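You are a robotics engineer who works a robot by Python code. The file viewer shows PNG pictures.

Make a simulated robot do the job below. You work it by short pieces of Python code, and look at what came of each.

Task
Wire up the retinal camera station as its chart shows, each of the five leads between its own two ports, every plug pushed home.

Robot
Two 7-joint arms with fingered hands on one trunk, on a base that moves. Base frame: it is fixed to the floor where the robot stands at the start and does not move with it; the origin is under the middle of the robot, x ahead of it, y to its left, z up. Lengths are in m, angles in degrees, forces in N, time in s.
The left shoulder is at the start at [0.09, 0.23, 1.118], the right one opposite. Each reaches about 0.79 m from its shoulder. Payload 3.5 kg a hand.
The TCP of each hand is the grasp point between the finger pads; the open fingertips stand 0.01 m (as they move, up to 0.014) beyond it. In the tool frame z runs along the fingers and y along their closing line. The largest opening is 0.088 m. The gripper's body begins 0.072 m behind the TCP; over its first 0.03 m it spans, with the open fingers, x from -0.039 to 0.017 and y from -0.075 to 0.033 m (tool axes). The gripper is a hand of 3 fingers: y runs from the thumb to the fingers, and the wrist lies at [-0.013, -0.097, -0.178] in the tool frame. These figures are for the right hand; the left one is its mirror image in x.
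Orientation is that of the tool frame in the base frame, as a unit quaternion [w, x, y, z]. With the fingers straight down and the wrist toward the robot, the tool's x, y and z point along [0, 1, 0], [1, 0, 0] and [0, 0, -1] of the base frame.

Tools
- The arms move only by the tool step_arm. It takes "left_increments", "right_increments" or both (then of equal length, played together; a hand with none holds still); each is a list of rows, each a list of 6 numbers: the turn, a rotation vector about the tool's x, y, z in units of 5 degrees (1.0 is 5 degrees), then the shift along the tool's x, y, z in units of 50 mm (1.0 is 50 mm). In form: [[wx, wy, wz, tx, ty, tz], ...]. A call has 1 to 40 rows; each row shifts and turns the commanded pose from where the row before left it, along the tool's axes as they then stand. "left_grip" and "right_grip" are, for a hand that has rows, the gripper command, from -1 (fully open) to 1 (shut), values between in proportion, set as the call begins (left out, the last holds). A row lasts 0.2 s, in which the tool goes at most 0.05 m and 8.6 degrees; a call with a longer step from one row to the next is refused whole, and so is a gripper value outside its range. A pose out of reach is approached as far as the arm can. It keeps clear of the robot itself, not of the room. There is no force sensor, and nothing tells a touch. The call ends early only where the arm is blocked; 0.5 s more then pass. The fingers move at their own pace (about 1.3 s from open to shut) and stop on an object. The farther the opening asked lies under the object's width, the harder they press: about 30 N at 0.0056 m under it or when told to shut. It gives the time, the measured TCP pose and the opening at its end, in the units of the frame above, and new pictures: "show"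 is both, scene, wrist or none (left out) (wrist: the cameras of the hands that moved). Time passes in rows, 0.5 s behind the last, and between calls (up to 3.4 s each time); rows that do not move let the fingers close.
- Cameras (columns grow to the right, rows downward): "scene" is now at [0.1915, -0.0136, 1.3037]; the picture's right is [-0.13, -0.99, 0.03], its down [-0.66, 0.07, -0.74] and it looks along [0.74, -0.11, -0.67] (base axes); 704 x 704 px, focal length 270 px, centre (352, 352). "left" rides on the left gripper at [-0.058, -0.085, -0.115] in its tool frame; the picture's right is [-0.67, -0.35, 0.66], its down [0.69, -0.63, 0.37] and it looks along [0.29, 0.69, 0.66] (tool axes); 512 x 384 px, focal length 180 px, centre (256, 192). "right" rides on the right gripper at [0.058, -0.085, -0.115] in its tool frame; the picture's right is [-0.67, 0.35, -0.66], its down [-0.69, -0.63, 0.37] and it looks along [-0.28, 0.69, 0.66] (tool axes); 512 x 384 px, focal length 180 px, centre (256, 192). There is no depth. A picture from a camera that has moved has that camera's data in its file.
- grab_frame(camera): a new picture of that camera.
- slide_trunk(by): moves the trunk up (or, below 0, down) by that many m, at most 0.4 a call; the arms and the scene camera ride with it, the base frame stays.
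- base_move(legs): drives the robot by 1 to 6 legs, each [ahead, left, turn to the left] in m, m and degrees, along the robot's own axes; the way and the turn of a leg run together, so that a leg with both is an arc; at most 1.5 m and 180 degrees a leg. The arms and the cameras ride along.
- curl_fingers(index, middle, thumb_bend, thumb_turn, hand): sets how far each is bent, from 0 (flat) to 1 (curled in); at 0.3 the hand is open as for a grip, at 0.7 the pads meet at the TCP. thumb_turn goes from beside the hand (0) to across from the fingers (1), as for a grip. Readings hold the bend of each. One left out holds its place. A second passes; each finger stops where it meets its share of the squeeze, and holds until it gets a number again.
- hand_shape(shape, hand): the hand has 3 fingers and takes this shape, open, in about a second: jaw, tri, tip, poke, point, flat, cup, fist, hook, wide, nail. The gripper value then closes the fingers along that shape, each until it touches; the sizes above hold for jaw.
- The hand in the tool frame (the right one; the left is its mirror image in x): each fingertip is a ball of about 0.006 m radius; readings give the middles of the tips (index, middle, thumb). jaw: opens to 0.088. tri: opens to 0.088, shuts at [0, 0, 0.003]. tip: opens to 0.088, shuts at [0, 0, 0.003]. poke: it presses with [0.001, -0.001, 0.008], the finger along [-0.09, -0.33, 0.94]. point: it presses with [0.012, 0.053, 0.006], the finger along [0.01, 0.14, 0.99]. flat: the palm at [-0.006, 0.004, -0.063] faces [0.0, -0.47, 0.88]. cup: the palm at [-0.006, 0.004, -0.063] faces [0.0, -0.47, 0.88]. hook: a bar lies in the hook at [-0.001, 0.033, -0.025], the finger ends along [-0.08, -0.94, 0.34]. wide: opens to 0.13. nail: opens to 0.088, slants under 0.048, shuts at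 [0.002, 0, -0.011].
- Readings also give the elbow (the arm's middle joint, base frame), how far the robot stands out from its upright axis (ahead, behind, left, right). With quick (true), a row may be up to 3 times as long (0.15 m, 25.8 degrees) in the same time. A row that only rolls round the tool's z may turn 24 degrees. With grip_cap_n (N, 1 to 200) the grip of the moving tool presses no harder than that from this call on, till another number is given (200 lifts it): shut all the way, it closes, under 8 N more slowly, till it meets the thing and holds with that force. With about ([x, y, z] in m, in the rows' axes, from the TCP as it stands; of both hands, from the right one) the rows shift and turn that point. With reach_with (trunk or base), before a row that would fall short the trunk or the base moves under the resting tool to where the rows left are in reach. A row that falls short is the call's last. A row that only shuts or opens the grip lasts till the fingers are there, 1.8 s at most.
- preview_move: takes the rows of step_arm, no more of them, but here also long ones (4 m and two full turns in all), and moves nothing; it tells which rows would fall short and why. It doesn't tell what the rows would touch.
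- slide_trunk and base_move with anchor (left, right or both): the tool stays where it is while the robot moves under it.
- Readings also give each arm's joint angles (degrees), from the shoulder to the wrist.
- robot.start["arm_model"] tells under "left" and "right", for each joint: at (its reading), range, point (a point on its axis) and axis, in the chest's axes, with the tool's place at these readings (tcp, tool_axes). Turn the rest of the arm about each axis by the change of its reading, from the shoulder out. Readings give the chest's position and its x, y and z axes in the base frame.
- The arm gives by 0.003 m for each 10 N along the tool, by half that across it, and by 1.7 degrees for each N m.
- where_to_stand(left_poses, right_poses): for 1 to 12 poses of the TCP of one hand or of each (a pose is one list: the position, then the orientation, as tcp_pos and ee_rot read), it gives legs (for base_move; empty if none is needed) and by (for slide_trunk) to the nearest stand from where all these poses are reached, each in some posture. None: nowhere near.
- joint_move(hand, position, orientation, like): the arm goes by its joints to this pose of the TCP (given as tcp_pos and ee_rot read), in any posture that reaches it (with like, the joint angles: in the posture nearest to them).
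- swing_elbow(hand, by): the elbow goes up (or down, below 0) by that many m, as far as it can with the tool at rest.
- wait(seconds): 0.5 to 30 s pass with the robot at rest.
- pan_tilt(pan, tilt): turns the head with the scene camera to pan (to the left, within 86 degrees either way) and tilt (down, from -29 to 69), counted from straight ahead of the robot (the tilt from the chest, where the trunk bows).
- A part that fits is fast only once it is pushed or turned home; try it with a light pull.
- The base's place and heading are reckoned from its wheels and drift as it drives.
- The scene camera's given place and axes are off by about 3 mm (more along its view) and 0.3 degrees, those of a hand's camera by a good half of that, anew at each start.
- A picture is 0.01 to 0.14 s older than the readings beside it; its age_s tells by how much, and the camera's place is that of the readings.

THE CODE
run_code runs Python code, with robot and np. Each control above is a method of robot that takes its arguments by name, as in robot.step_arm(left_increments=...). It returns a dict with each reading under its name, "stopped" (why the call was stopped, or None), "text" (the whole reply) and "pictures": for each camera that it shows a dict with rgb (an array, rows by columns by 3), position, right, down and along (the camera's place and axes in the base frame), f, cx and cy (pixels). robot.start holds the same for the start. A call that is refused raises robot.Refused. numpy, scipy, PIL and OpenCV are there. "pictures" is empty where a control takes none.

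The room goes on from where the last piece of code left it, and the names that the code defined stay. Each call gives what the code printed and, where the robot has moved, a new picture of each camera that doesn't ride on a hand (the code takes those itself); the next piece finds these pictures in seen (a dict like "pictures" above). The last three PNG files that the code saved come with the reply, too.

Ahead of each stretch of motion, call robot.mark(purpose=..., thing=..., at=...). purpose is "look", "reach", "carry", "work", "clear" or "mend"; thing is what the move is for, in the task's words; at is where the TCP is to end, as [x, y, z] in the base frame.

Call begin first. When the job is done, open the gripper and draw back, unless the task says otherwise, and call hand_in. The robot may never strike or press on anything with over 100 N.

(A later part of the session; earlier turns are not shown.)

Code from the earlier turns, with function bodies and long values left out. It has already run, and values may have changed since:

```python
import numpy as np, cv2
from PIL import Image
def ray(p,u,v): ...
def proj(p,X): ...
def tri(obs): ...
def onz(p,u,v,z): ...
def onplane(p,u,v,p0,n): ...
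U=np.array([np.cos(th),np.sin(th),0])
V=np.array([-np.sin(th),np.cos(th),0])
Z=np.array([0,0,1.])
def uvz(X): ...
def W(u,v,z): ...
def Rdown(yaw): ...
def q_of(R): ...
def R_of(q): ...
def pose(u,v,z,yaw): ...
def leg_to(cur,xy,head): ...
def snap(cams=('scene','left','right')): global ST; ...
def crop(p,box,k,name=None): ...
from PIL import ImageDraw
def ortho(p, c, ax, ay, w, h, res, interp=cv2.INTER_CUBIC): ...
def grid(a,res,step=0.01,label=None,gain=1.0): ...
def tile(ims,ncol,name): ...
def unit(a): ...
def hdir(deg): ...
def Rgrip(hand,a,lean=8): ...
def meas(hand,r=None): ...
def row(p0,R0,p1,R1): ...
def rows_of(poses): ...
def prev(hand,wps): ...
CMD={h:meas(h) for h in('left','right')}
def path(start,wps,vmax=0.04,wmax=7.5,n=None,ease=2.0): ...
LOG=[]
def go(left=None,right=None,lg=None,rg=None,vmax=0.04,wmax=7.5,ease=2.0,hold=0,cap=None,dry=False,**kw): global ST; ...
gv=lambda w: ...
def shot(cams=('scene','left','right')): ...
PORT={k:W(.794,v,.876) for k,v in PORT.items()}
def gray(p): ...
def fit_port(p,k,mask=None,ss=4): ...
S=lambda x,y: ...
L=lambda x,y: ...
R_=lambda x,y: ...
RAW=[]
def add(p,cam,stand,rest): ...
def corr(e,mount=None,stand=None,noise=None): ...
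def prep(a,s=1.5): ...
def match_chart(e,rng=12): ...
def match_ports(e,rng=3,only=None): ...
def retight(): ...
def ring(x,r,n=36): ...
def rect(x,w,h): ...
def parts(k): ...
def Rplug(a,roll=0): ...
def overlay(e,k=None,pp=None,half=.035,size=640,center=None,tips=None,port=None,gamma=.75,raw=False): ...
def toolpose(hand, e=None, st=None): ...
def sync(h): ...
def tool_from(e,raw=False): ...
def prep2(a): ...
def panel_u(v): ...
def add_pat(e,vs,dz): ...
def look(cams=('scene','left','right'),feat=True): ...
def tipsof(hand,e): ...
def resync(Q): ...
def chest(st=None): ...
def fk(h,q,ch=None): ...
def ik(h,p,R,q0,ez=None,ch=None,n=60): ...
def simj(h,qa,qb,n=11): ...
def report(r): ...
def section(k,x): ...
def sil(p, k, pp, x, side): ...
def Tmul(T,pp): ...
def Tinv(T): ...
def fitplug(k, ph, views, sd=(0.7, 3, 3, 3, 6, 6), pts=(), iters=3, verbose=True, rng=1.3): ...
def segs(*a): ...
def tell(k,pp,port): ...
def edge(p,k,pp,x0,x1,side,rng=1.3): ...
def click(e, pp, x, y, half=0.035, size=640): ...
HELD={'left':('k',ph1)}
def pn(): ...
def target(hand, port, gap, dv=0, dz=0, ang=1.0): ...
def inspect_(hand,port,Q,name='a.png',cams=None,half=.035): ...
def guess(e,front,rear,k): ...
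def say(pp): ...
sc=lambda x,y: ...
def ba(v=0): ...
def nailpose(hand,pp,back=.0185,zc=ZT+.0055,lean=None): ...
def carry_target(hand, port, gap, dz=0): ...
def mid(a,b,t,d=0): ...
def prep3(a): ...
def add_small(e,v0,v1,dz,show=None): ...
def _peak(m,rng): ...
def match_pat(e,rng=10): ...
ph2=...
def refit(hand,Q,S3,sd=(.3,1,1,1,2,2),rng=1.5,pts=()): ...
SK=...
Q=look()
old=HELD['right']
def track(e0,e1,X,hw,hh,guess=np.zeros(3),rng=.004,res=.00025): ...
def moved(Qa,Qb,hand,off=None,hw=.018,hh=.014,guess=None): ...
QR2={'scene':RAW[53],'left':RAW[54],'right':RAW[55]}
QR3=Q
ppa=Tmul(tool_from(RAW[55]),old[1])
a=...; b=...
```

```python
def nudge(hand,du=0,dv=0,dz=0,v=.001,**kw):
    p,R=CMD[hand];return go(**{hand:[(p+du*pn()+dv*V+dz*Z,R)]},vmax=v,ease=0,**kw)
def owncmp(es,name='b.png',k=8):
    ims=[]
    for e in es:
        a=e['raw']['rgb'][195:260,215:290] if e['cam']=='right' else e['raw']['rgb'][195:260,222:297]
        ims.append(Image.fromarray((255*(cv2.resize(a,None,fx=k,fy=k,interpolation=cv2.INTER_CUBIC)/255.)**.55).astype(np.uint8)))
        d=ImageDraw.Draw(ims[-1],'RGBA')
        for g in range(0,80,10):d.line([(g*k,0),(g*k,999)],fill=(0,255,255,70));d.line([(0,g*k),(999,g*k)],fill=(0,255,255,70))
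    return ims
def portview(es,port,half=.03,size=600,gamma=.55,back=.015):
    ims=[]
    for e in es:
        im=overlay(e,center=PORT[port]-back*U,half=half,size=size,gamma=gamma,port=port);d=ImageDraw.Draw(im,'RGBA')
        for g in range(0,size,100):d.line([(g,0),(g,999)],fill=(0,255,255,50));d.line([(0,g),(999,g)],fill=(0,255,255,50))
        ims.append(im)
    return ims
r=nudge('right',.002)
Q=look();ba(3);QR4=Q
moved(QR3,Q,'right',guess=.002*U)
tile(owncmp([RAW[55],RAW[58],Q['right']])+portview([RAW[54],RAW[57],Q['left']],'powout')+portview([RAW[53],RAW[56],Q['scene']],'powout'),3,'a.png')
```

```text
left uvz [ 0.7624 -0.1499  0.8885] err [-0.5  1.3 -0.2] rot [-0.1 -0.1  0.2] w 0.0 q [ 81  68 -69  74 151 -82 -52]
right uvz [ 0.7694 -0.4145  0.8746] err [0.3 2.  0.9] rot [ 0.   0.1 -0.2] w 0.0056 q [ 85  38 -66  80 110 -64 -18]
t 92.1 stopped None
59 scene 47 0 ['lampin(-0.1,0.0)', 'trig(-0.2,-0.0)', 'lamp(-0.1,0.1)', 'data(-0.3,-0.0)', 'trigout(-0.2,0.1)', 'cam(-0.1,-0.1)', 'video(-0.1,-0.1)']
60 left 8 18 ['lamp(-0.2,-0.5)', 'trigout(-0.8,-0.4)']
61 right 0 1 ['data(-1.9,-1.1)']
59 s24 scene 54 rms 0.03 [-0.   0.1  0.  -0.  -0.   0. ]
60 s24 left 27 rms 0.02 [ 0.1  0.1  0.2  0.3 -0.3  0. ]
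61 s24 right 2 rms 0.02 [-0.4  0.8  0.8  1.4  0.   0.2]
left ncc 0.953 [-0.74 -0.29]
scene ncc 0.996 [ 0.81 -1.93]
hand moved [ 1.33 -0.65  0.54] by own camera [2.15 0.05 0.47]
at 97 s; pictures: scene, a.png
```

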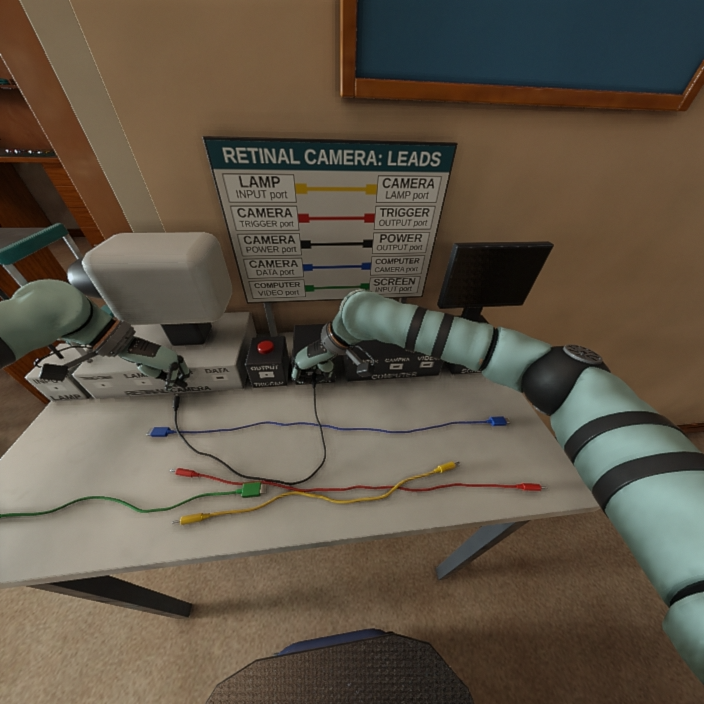

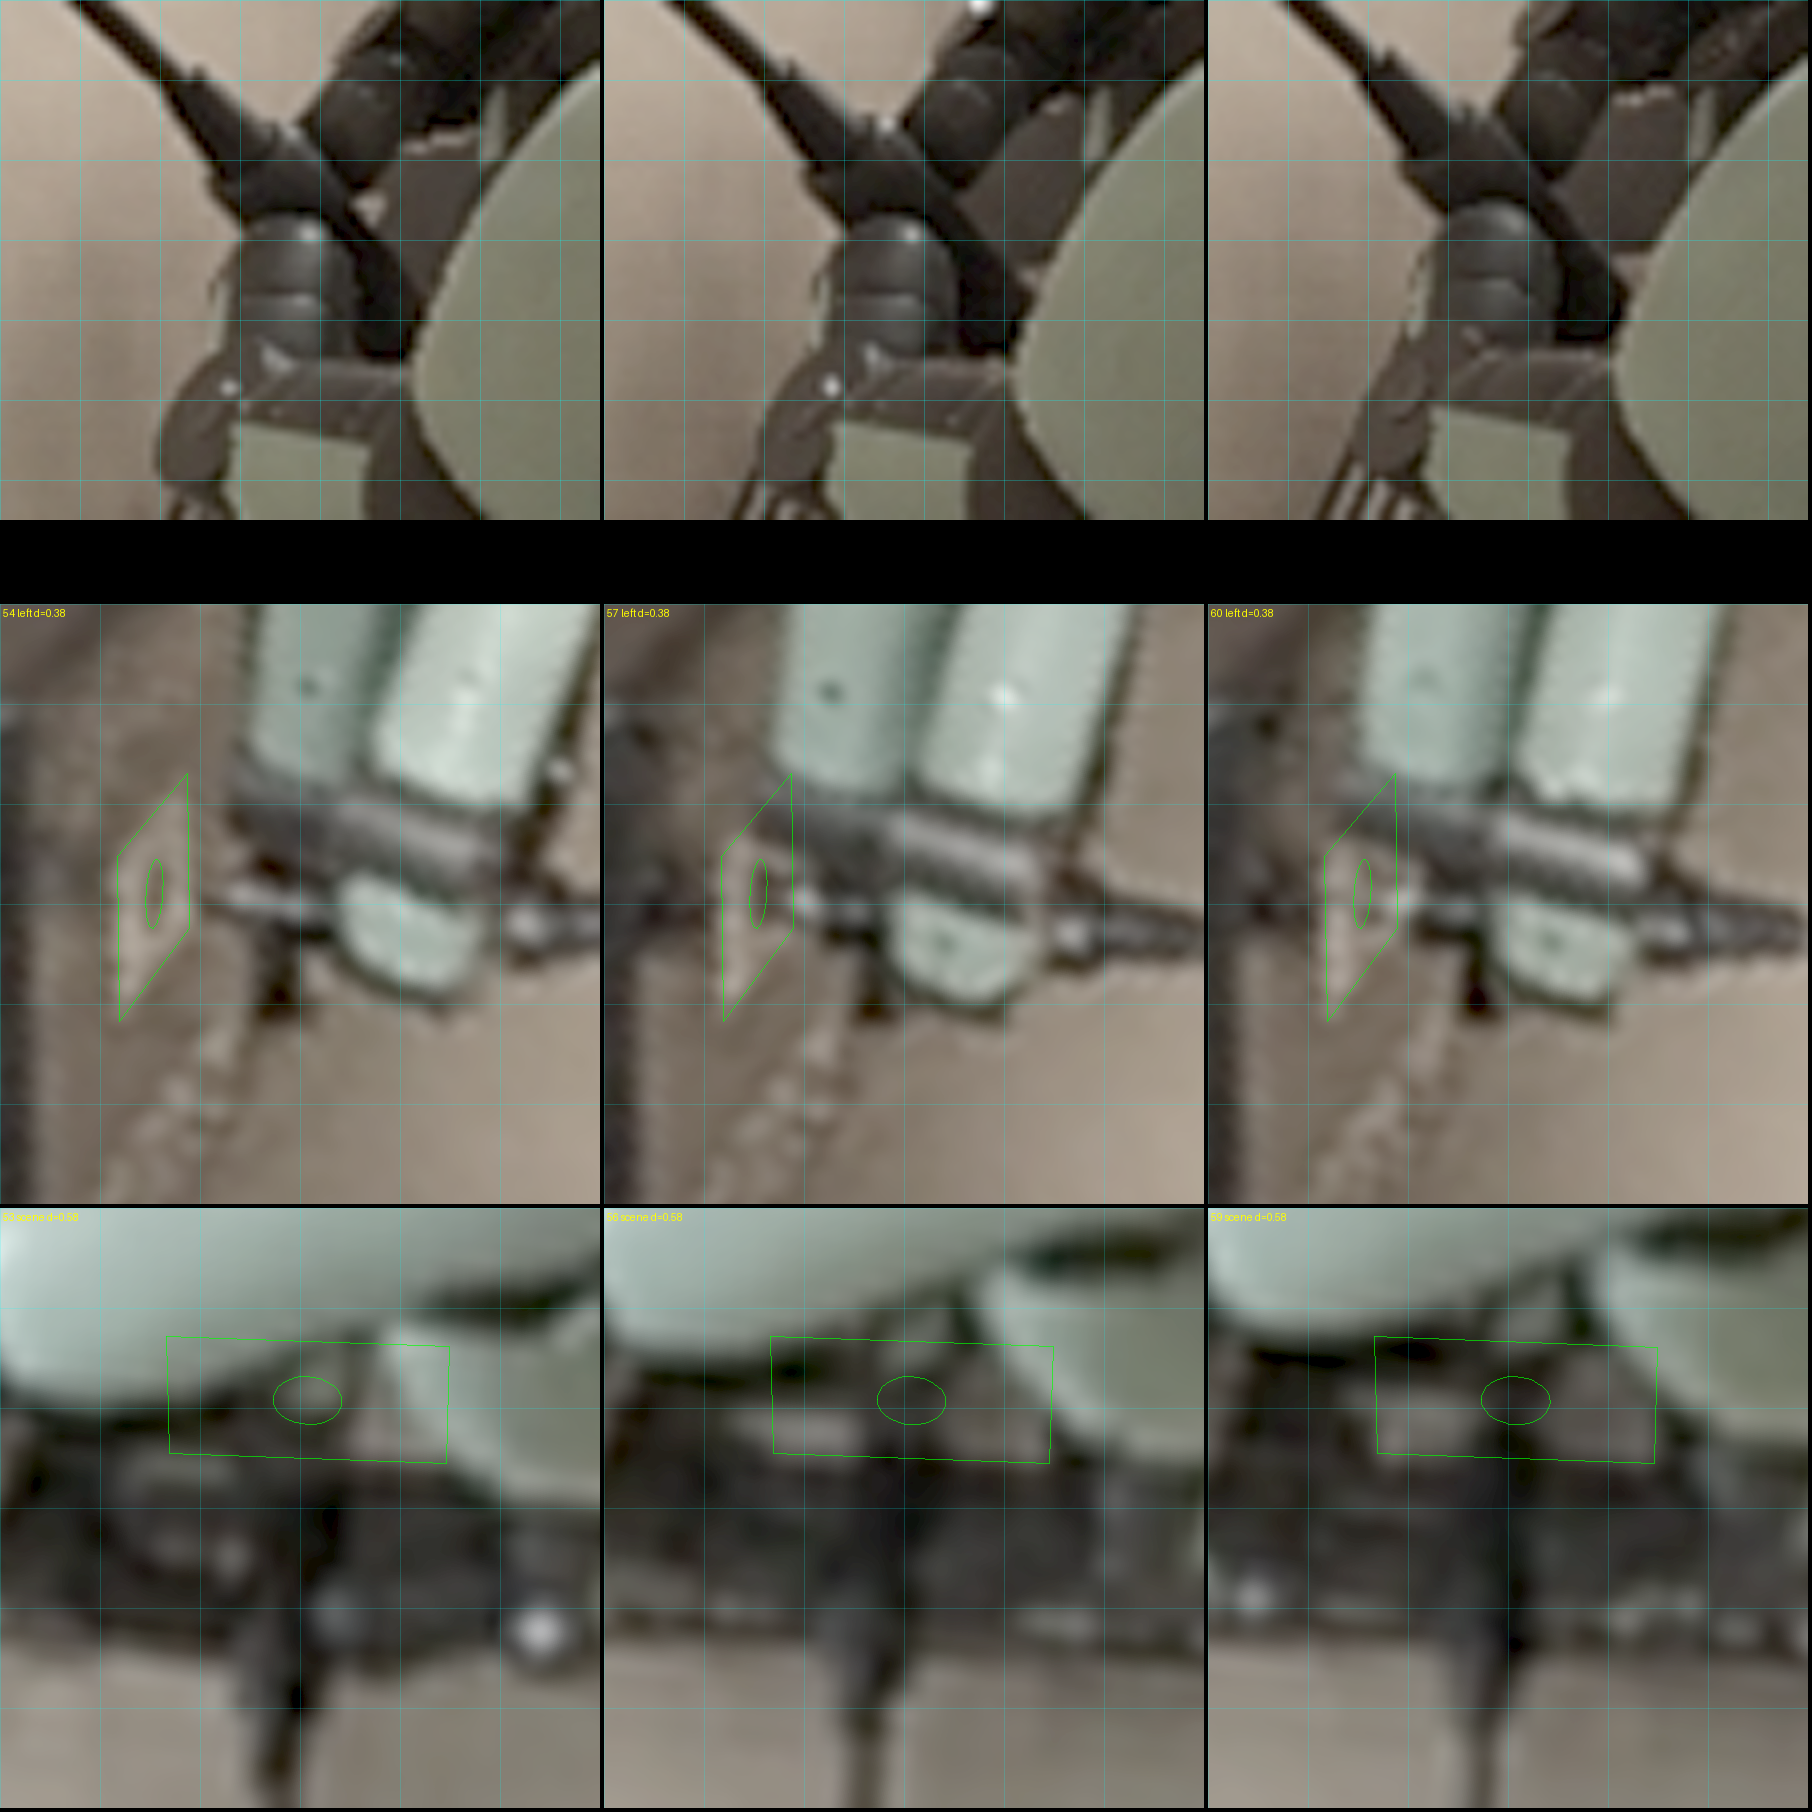

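```python
r=nudge('right',.002,rg=1.0,cap=28,v=.0007);print(r['right_fingertips'])
Q=look();ba(3);QR5=Q
moved(QR4,Q,'right',guess=.002*U)
tile(owncmp([RAW[55],RAW[61],Q['right']])+portview([RAW[54],RAW[60],Q['left']],'powout',size=520),3,'a.png')
```

```text
left uvz [ 0.7624 -0.1499  0.8886] err [-0.5  1.3 -0.1] rot [-0.1 -0.1  0.2] w 0.0 q [ 81  68 -69  74 151 -82 -52]
right uvz [ 0.7697 -0.4145  0.8732] err [-1.4  2.  -0.5] rot [ 0.1  0.3 -0.2] w 0.0046 q [ 85  38 -65  79 110 -64 -19]
t 100.4 stopped None
[[0.0023, 0.0071, -0.0105], [-0.0071, -0.0026, -0.0488], [0.0042, -0.0105, -0.0112]]
62 scene 48 0 ['lampin(-0.0,0.0)', 'trig(0.0,-0.1)', 'lamp(0.0,-0.0)', 'data(-0.0,-0.1)', 'trigout(0.0,0.0)', 'cam(-0.0,-0.1)', 'video(0.0,-0.1)']
63 left 7 19 ['lamp(-1.0,-0.3)', 'trigout(-1.3,-0.5)']
64 right 0 1 ['data(0.3,-1.0)']
62 s25 scene 55 rms 0.03 [ 0.  -0.  -0.   0.1 -0.   0. ]
63 s25 left 28 rms 0.03 [ 0.   1.1 -0.  -1.2 -0.4 -0.3]
64 s25 right 2 rms 0.04 [ 0.2 -0.5  0.9  0.2 -0.5  0.8]
left ncc 0.805 [-3.95 -0.7 ]
scene ncc 0.988 [-1.24 -1.14]
hand moved [3.04 1.31 0.08] by own camera [ 1.17  0.6  -0.22]
at 105 s; pictures: scene, a.png
```

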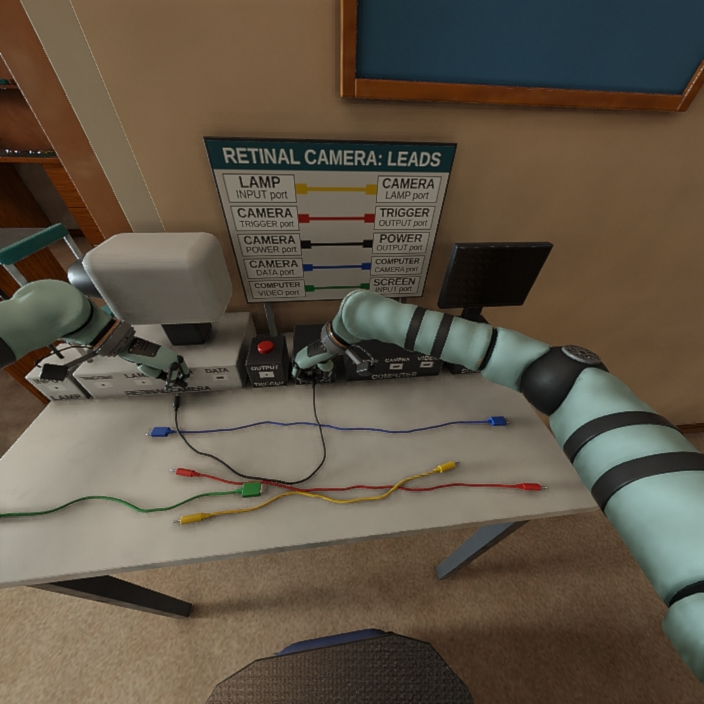

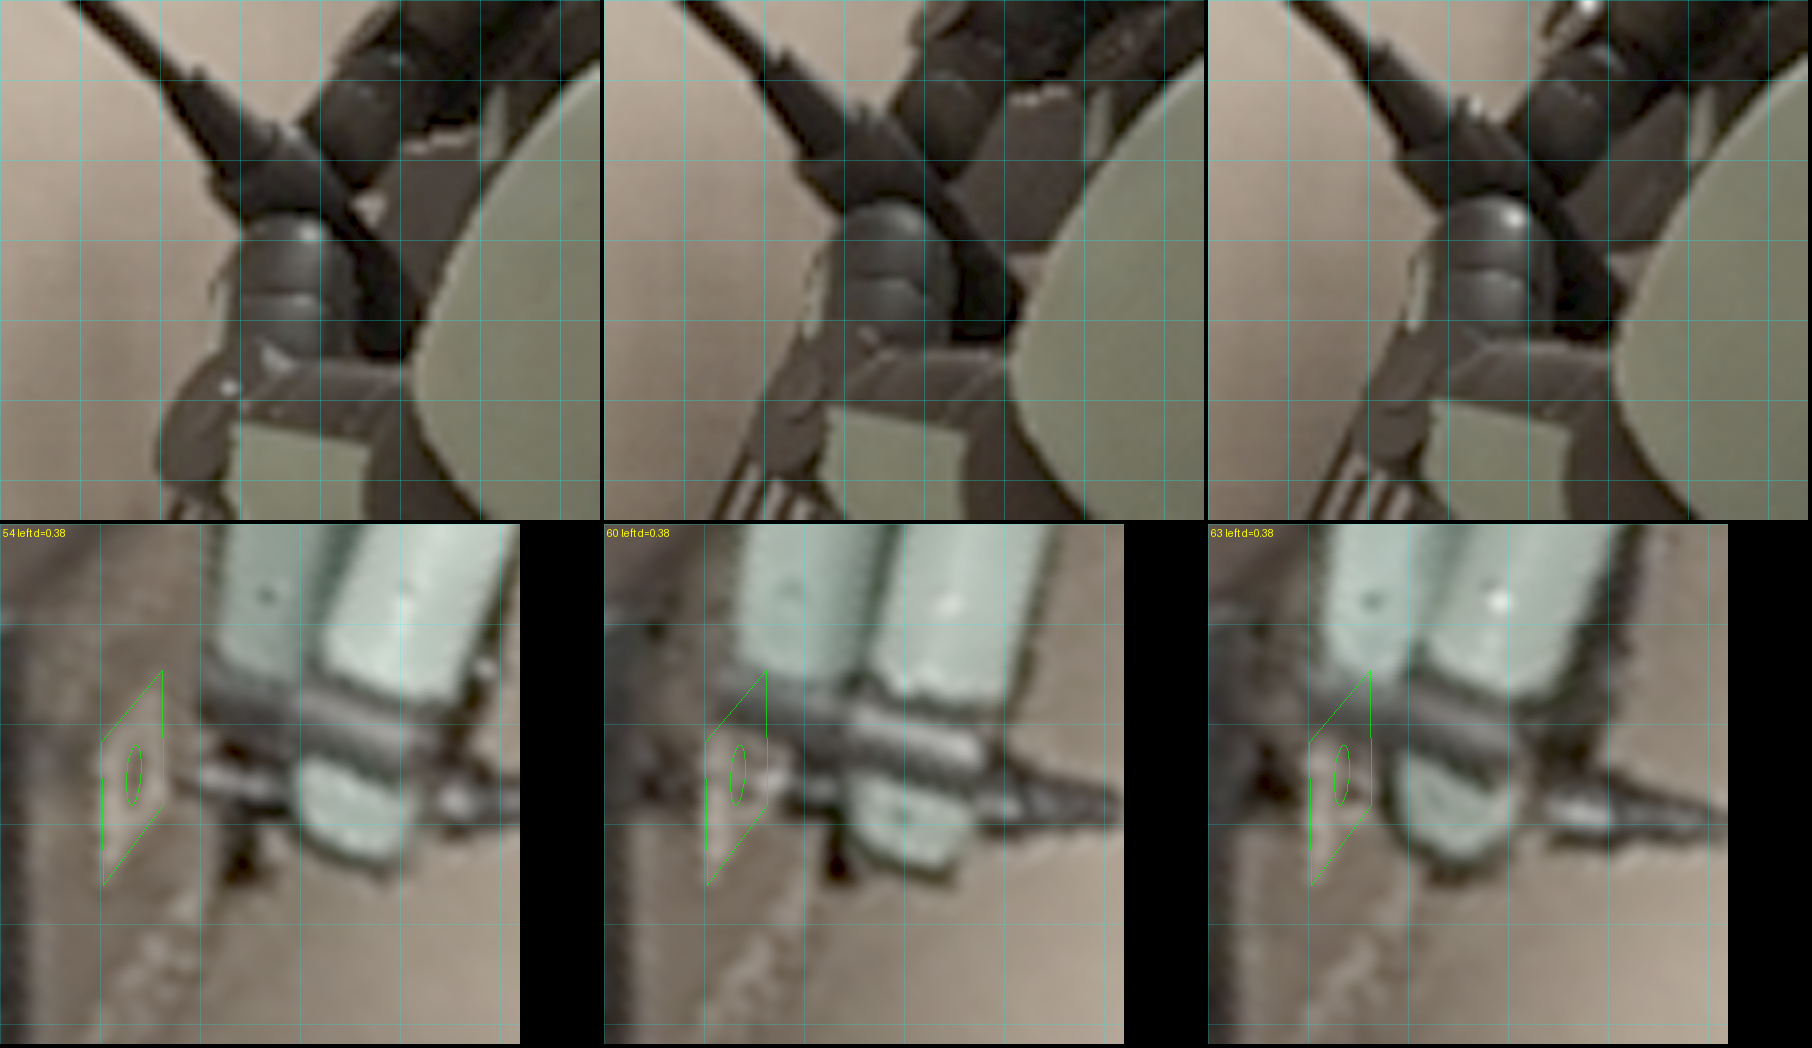

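```python
Qs=[QR2,QR3,QR4,QR5]
for a,b,g in zip(Qs[:-1],Qs[1:],(.006,.0015,.0015)):
    moved(a,b,'right',off=[0,-.01,-.10],hw=.035,hh=.03,guess=g*U)
ims=[]
for q in Qs:
    ims.append(grid((255*(ortho(corr(q['scene']),PORT['powout']-.02*U,-V,-U,.04,.08,.00012)/255.)**.5).astype(np.uint8),.00012,.005,label=str(q['scene']['id'])))
tile(ims,4,'a.png')
ims=[]
for q in Qs:
    ims.append(grid((255*(ortho(corr(q['left']),PORT['powout']-.025*U,-U,-Z,.07,.03,.0001)/255.)**.6).astype(np.uint8),.0001,.005,label=str(q['left']['id'])))
tile(ims,2,'b.png')
```

```text
left ncc 0.950 [-7.51  0.78]
scene ncc 0.978 [-0.38 -4.06]
hand moved [ 7.36  0.66 -0.95] by own camera [ 6.97  0.5  -1.15]
left ncc 0.974 [-1.48 -0.57]
scene ncc 0.996 [ 0.78 -1.8 ]
hand moved [ 1.73 -0.72  0.64] by own camera [2.15 0.05 0.47]
left ncc 0.974 [-1.68  0.21]
scene ncc 0.990 [-1.09 -1.07]
hand moved [ 1.57  1.15 -0.08] by own camera [ 1.17  0.6  -0.22]
at 105 s; pictures: a.png, b.png
```

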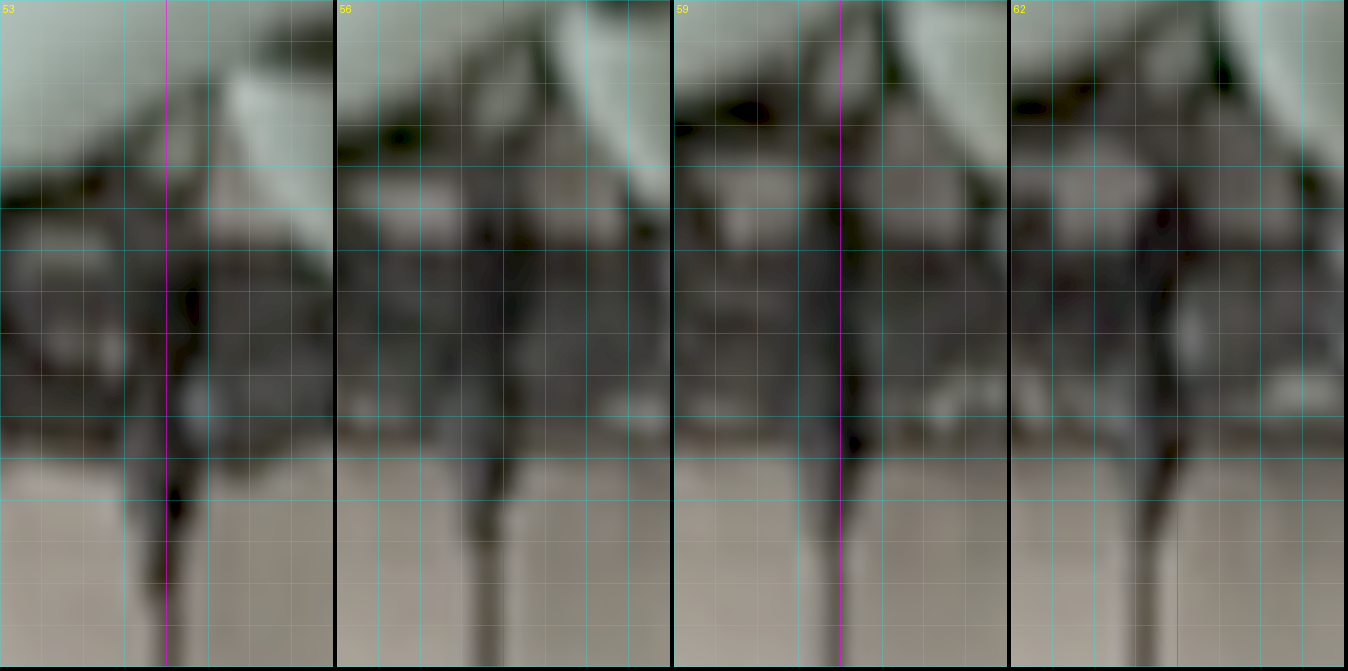

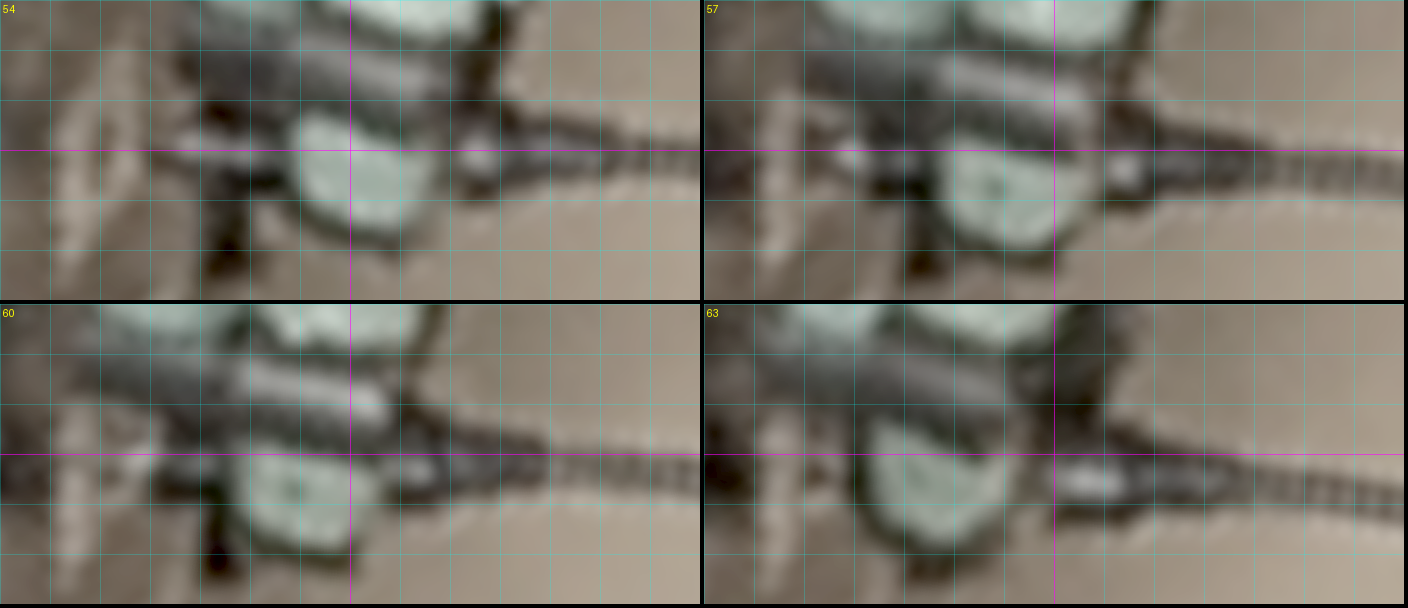

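```python
def sideview(e,port,gam=.6,res=.0001):
    ax=-U if e['cam']=='left' else U
    return grid((255*(ortho(corr(e),PORT[port]-.025*U,ax,-Z,.07,.03,res)/255.)**gam).astype(np.uint8),res,.005,label=str(e['id']))
def topview(e,port,gam=.5,res=.0001):
    return grid((255*(ortho(corr(e),PORT[port]-.025*U,U,-V,.07,.03,res)/255.)**gam).astype(np.uint8),res,.005,label=str(e['id']))
p,R=CMD['right']
r=go(right=[(p-.0015*V+.0008*Z+.0005*U,R),(p-.0015*V+.0008*Z+.003*U,R)],vmax=.0008,ease=0);print(r['right_fingertips'])
Q=look();ba(3);QR6=Q
moved(QR5,Q,'right',off=[0,-.01,-.10],hw=.035,hh=.03,guess=.002*U)
tile([sideview(QR5['left'],'powout'),sideview(Q['left'],'powout'),topview(QR5['scene'],'powout'),topview(Q['scene'],'powout')],2,'a.png');tile(owncmp([QR5['right'],Q['right']],k=7),2,'b.png')
```

```text
left uvz [ 0.7621 -0.1502  0.8888] err [-0.8  1.1  0.1] rot [-0.1 -0.1  0.2] w 0.0 q [ 81  68 -69  74 151 -82 -52]
right uvz [ 0.7706 -0.4164  0.8744] err [-3.5  1.6 -0.1] rot [ 0.1  0.3 -0.2] w 0.0037 q [ 85  38 -65  79 110 -64 -19]
t 108.8 stopped None
[[0.0023, 0.0071, -0.0105], [-0.0071, -0.0026, -0.0488], [0.0019, -0.01, -0.0113]]
65 scene 48 0 ['lampin(0.0,0.1)', 'trig(-0.1,-0.0)', 'lamp(0.1,0.1)', 'data(0.0,-0.0)', 'trigout(0.1,0.1)', 'cam(0.1,-0.1)', 'video(0.1,-0.1)']
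66 left 8 20 ['lamp(-0.9,-0.3)', 'trigout(-1.4,-0.4)']
67 right 0 1 ['data(0.7,1.0)']
65 s26 scene 54 rms 0.03 [-0.  -0.1 -0.  -0.  -0.   0. ]
66 s26 left 29 rms 0.02 [ 0.   1.1 -0.1 -1.1 -0.6 -0.3]
67 s26 right 2 rms 0.03 [-0.1 -1.3 -0.5 -0.7  0.2 -0.2]
left ncc 0.981 [-0.57 -0.67]
scene ncc 0.987 [ 1.78 -1.  ]
hand moved [ 0.89 -1.75  0.55] by own camera [ 0.73 -1.31  1.01]
at 114 s; pictures: scene, a.png, b.png
```

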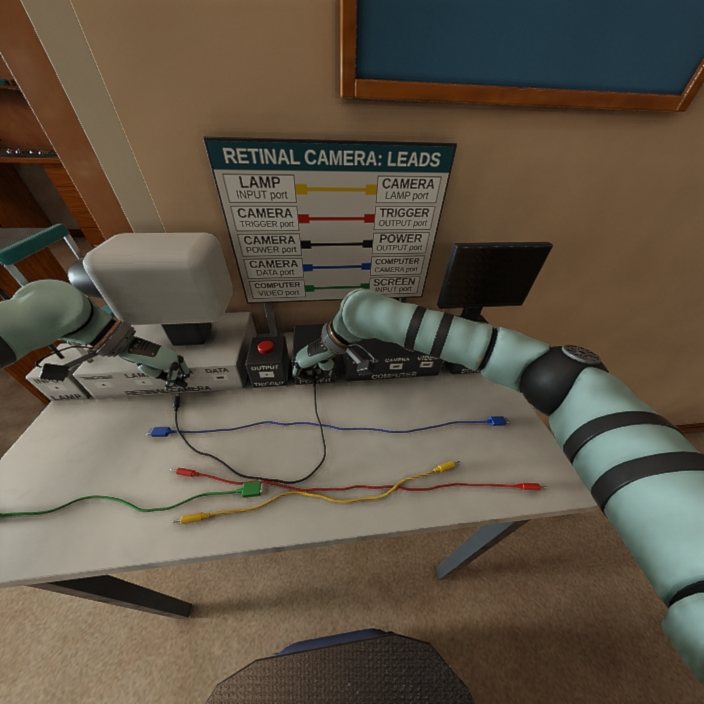

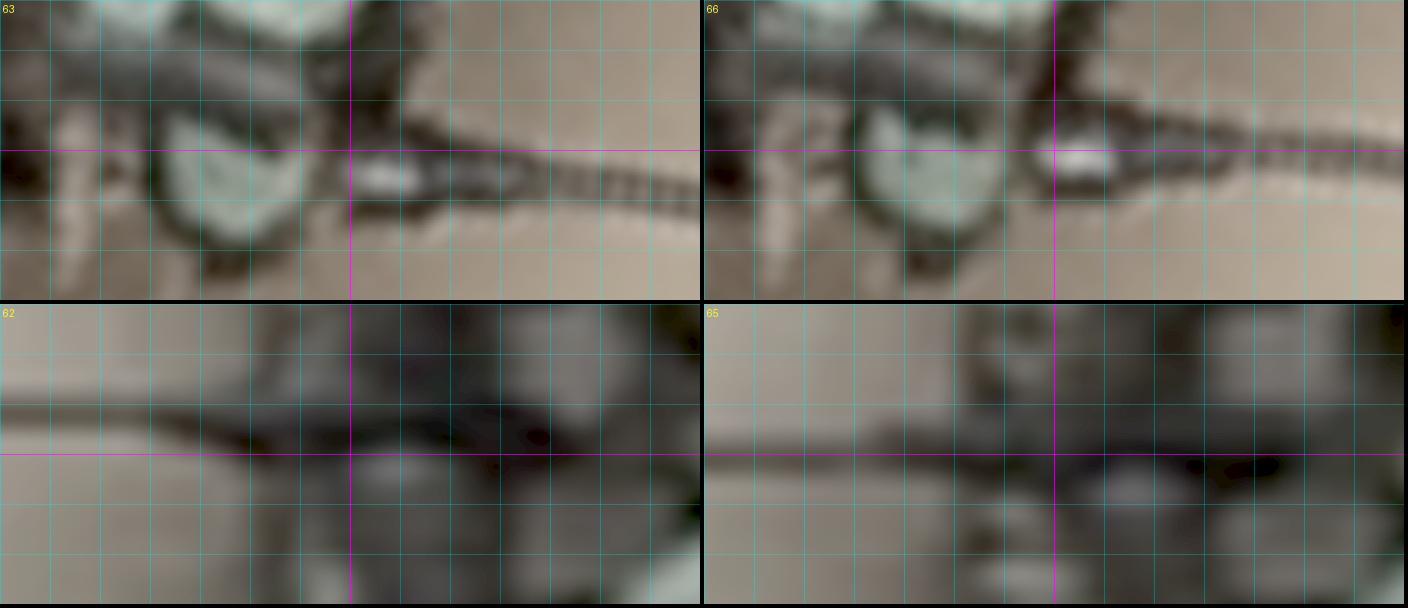

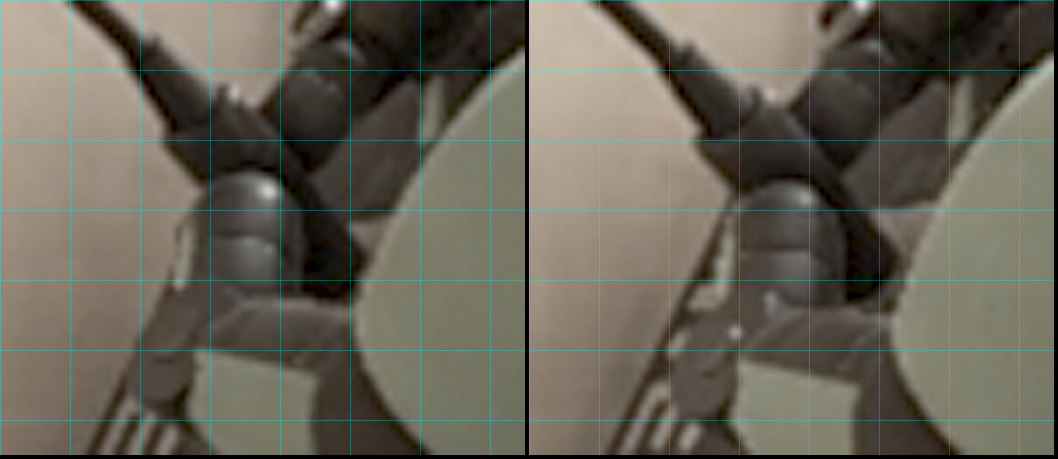

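```python
for r in LOG[-6:]:
    p,R,pts,_=fk('right',r['right_joint angles'],chest(r));print(r['right_joint angles'],(uvz(p)*1e3).round(1),(uvz(meas('right',r)[0])*1e3).round(1),(uvz(np.array(r['right_elbow']))*1e3).round(1),r['chest position'],r['right_bend'])
print(uvz(CMD['right'][0]),uvz(CMD['right'][1][:,2]))
pt,Rt=tool_from(Q['right'])
tile([overlay(Q[c],center=pt+.03*Z,half=.075,size=900,gamma=.6,port='powout') for c in('left','scene')],2,'a.png')
tile([overlay(Q['right'],center=pt+.02*Z,half=.09,size=900,gamma=.6,port='powout')],1,'b.png')
```

```text
[83.9, 42.5, -66.8, 91.4, 100.7, -59.8, -12.3] [ 742.7 -415.8  877.2] [ 745.6 -417.5  873.9] [ 565.8 -764.7 1055.3] [0.277, -0.3898, 1.0966] [0.75, 1.0, 0.5, 1.0]
[84.9, 39.7, -66.0, 83.6, 107.7, -62.8, -15.6] [ 758.2 -414.3  877.3] [ 760.6 -415.7  873.3] [ 567.5 -748.5 1058.9] [0.277, -0.3897, 1.0966] [0.75, 1.0, 0.5, 1.0]
[85.1, 38.6, -65.6, 80.9, 109.4, -63.8, -17.7] [ 764.2 -413.6  876.9] [ 766.2 -415.8  872.8] [ 568.8 -742.1 1055.5] [0.2766, -0.3897, 1.0966] [0.75, 1.0, 0.5, 1.0]
[85.2, 38.2, -65.5, 80.1, 109.7, -63.9, -18.2] [ 766.3 -413.6  877.9] [ 769.4 -414.5  874.6] [ 570.9 -739.4 1055.2] [0.2767, -0.3907, 1.0973] [0.75, 1.0, 0.5, 1.0]
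[85.2, 37.9, -65.4, 79.4, 110.1, -64.2, -18.8] [ 767.8 -413.5  877.2] [ 769.7 -414.5  873.2] [ 567.4 -740.7 1056.5] [0.2767, -0.3905, 1.0973] [0.75, 1.0, 0.5, 1.0]
[85.2, 37.9, -65.2, 78.9, 110.5, -64.4, -19.2] [ 769.3 -415.4  877.4] [ 770.6 -416.4  874.4] [ 567.4 -740.7 1056.5] [0.2761, -0.3912, 1.0964] [0.75, 1.0, 0.5, 1.0]
[ 0.7741 -0.418   0.8745] [ 0.1693 -0.0134 -0.9855]
at 114 s; pictures: a.png, b.png
```

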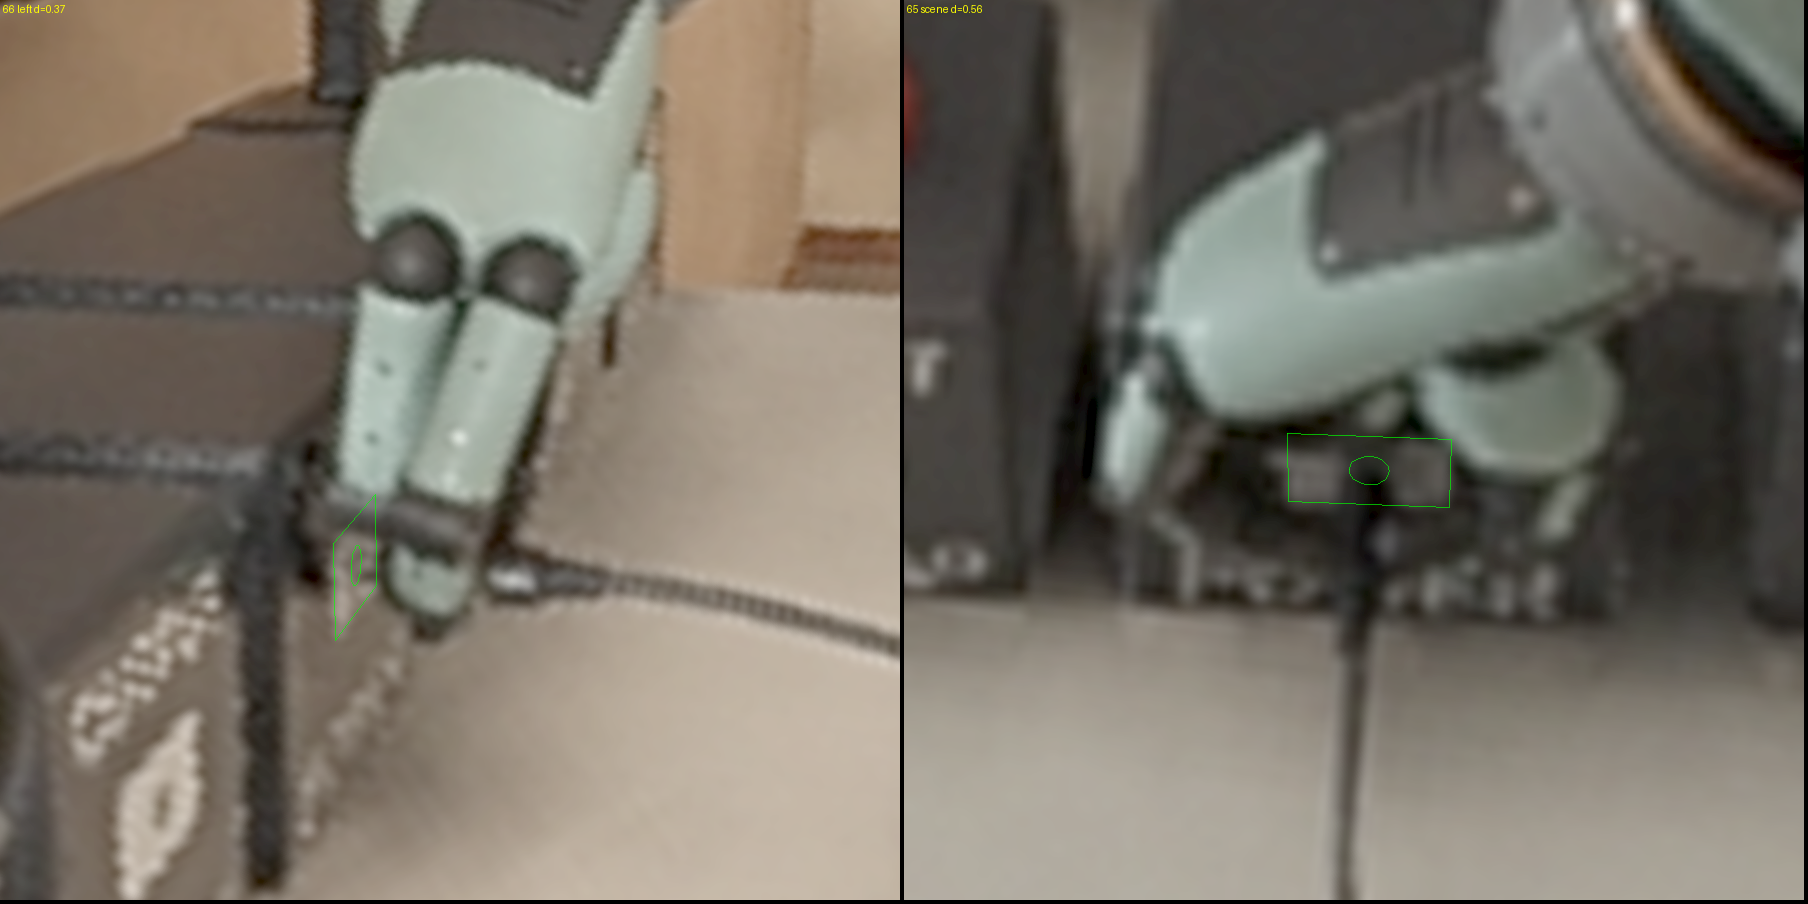

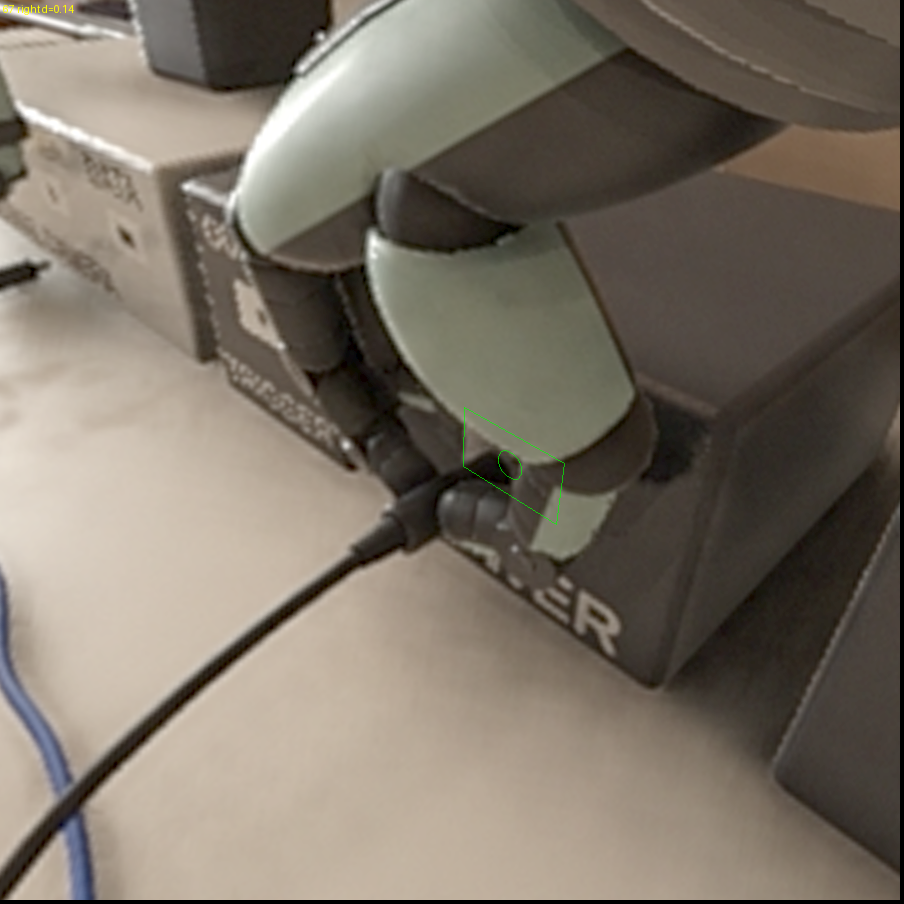

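```python
r=nudge('right',.0025,v=.001);print(r['right_fingertips'])
Q=look();ba(3);QR7=Q
moved(QR6,Q,'right',off=[0,-.01,-.10],hw=.035,hh=.03,guess=.002*U)
print(uvz(fk('right',r['right_joint angles'],chest(r))[0]))
tile([sideview(QR6['left'],'powout'),sideview(Q['left'],'powout'),topview(QR6['scene'],'powout'),topview(Q['scene'],'powout')],2,'a.png');tile(owncmp([QR6['right'],Q['right']],k=7),2,'b.png')
```

```text
left uvz [ 0.7625 -0.1501  0.8885] err [-0.4  1.1 -0.2] rot [-0.1 -0.1  0.2] w 0.0 q [ 81  68 -69  74 151 -82 -52]
right uvz [ 0.7749 -0.417   0.8723] err [-1.7  1.  -2.2] rot [ 0.1  0.3 -0.2] w 0.0038 q [ 85  38 -65  78 111 -65 -20]
t 116.6 stopped None
[[0.0023, 0.0071, -0.0105], [-0.0071, -0.0026, -0.0488], [0.0015, -0.0108, -0.0107]]
68 scene 47 0 ['lampin(-0.0,-0.1)', 'trig(-0.1,-0.1)', 'lamp(0.1,0.0)', 'data(-0.0,-0.1)', 'trigout(0.0,0.0)', 'cam(0.0,-0.2)', 'video(-0.0,-0.1)']
69 left 8 18 ['lamp(-0.9,-0.4)', 'trigout(-1.5,-0.5)']
70 right 0 1 ['data(-2.8,0.2)']
68 s27 scene 54 rms 0.03 [-0.  -0.   0.   0.1 -0.1  0. ]
69 s27 left 27 rms 0.03 [ 0.1  1.  -0.1 -1.  -0.7 -0.2]
70 s27 right 2 rms 0.02 [-0.7  0.1  0.4  0.9  0.3  0.3]
left ncc 0.975 [-3.41  0.19]
scene ncc 0.986 [ 1.1  -1.98]
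hand moved [ 3.57 -0.97 -0.37] by own camera [ 4.11 -1.19 -0.7 ]
[ 0.7727 -0.4164  0.8769]
at 122 s; pictures: scene, a.png, b.png
```

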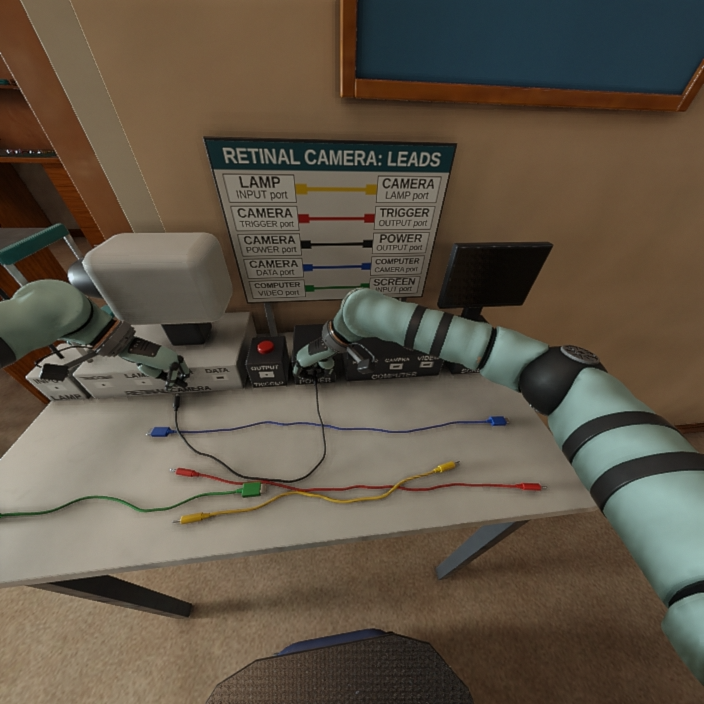

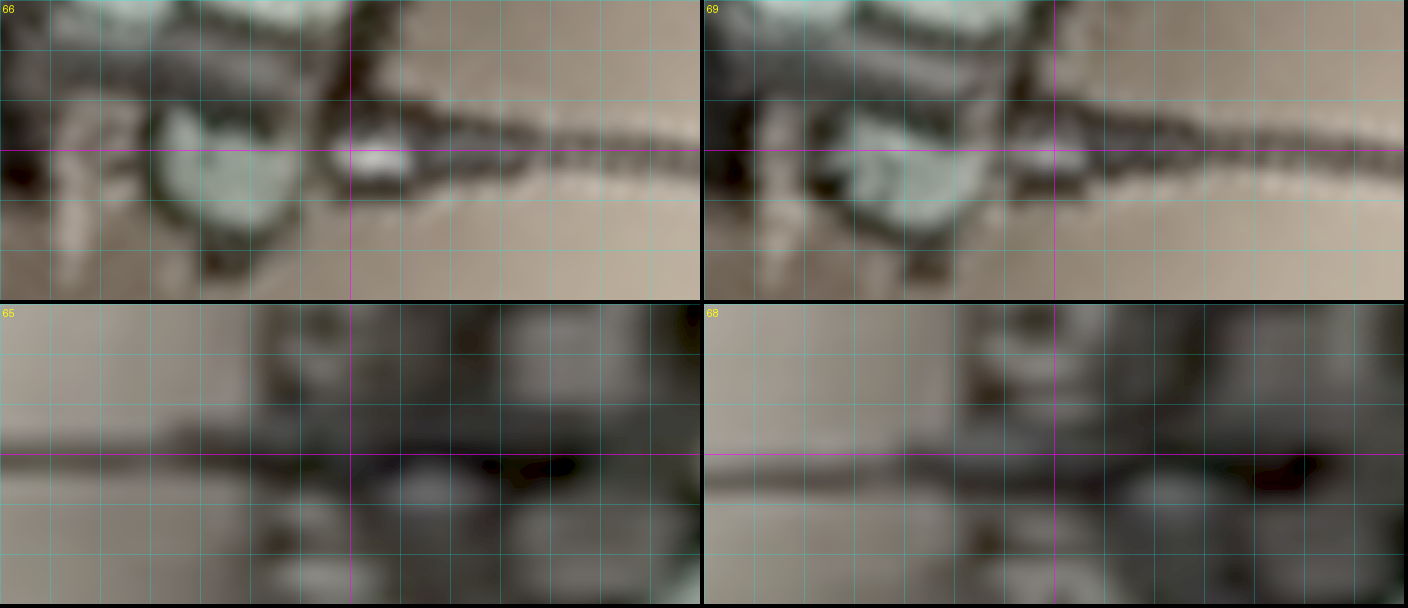

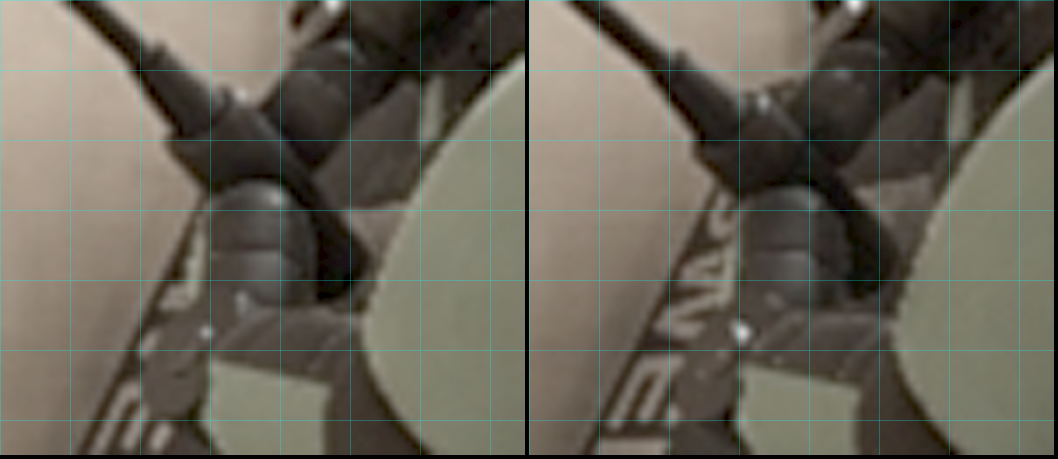

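```python
r=nudge('right',.0028,dv=.0005,v=.001);print(r['right_fingertips'])
Q=look();ba(0);QR8=Q
moved(QR7,Q,'right',off=[0,-.01,-.10],hw=.035,hh=.03,guess=.002*U)
print(uvz(fk('right',r['right_joint angles'],chest(r))[0]))
tile([sideview(QR7['left'],'powout'),sideview(Q['left'],'powout'),topview(QR7['scene'],'powout'),topview(Q['scene'],'powout')],2,'a.png');tile(owncmp([QR7['right'],Q['right']],k=7),2,'b.png')
```

```text
left uvz [ 0.7617 -0.1511  0.8899] err [-1.2  0.1  1.2] rot [-0.1 -0.1  0.2] w 0.0 q [ 81  68 -69  74 151 -82 -52]
right uvz [ 0.777  -0.4162  0.8735] err [-2.3  1.3 -1. ] rot [-0.1  0.1  0. ] w 0.0042 q [ 85  37 -65  77 111 -65 -20]
t 124.4 stopped None
[[0.0023, 0.0071, -0.0105], [-0.0071, -0.0026, -0.0488], [0.0015, -0.0108, -0.0107]]
71 scene 47 0 ['lampin(0.0,0.1)', 'trig(-0.1,0.2)', 'lamp(0.1,0.3)', 'data(-0.0,0.1)', 'trigout(0.0,0.1)', 'cam(0.1,-0.1)', 'video(0.1,0.0)']
72 left 7 19 ['lamp(0.3,1.7)']
73 right 0 1 ['data(-2.2,0.9)']
left ncc 0.978 [-0.84 -0.05]
scene ncc 0.987 [-0.33 -0.72]
hand moved [0.84 0.35 0.12] by own camera [1.14 0.81 0.  ]
[ 0.7745 -0.4159  0.8758]
at 129 s; pictures: scene, a.png, b.png
```

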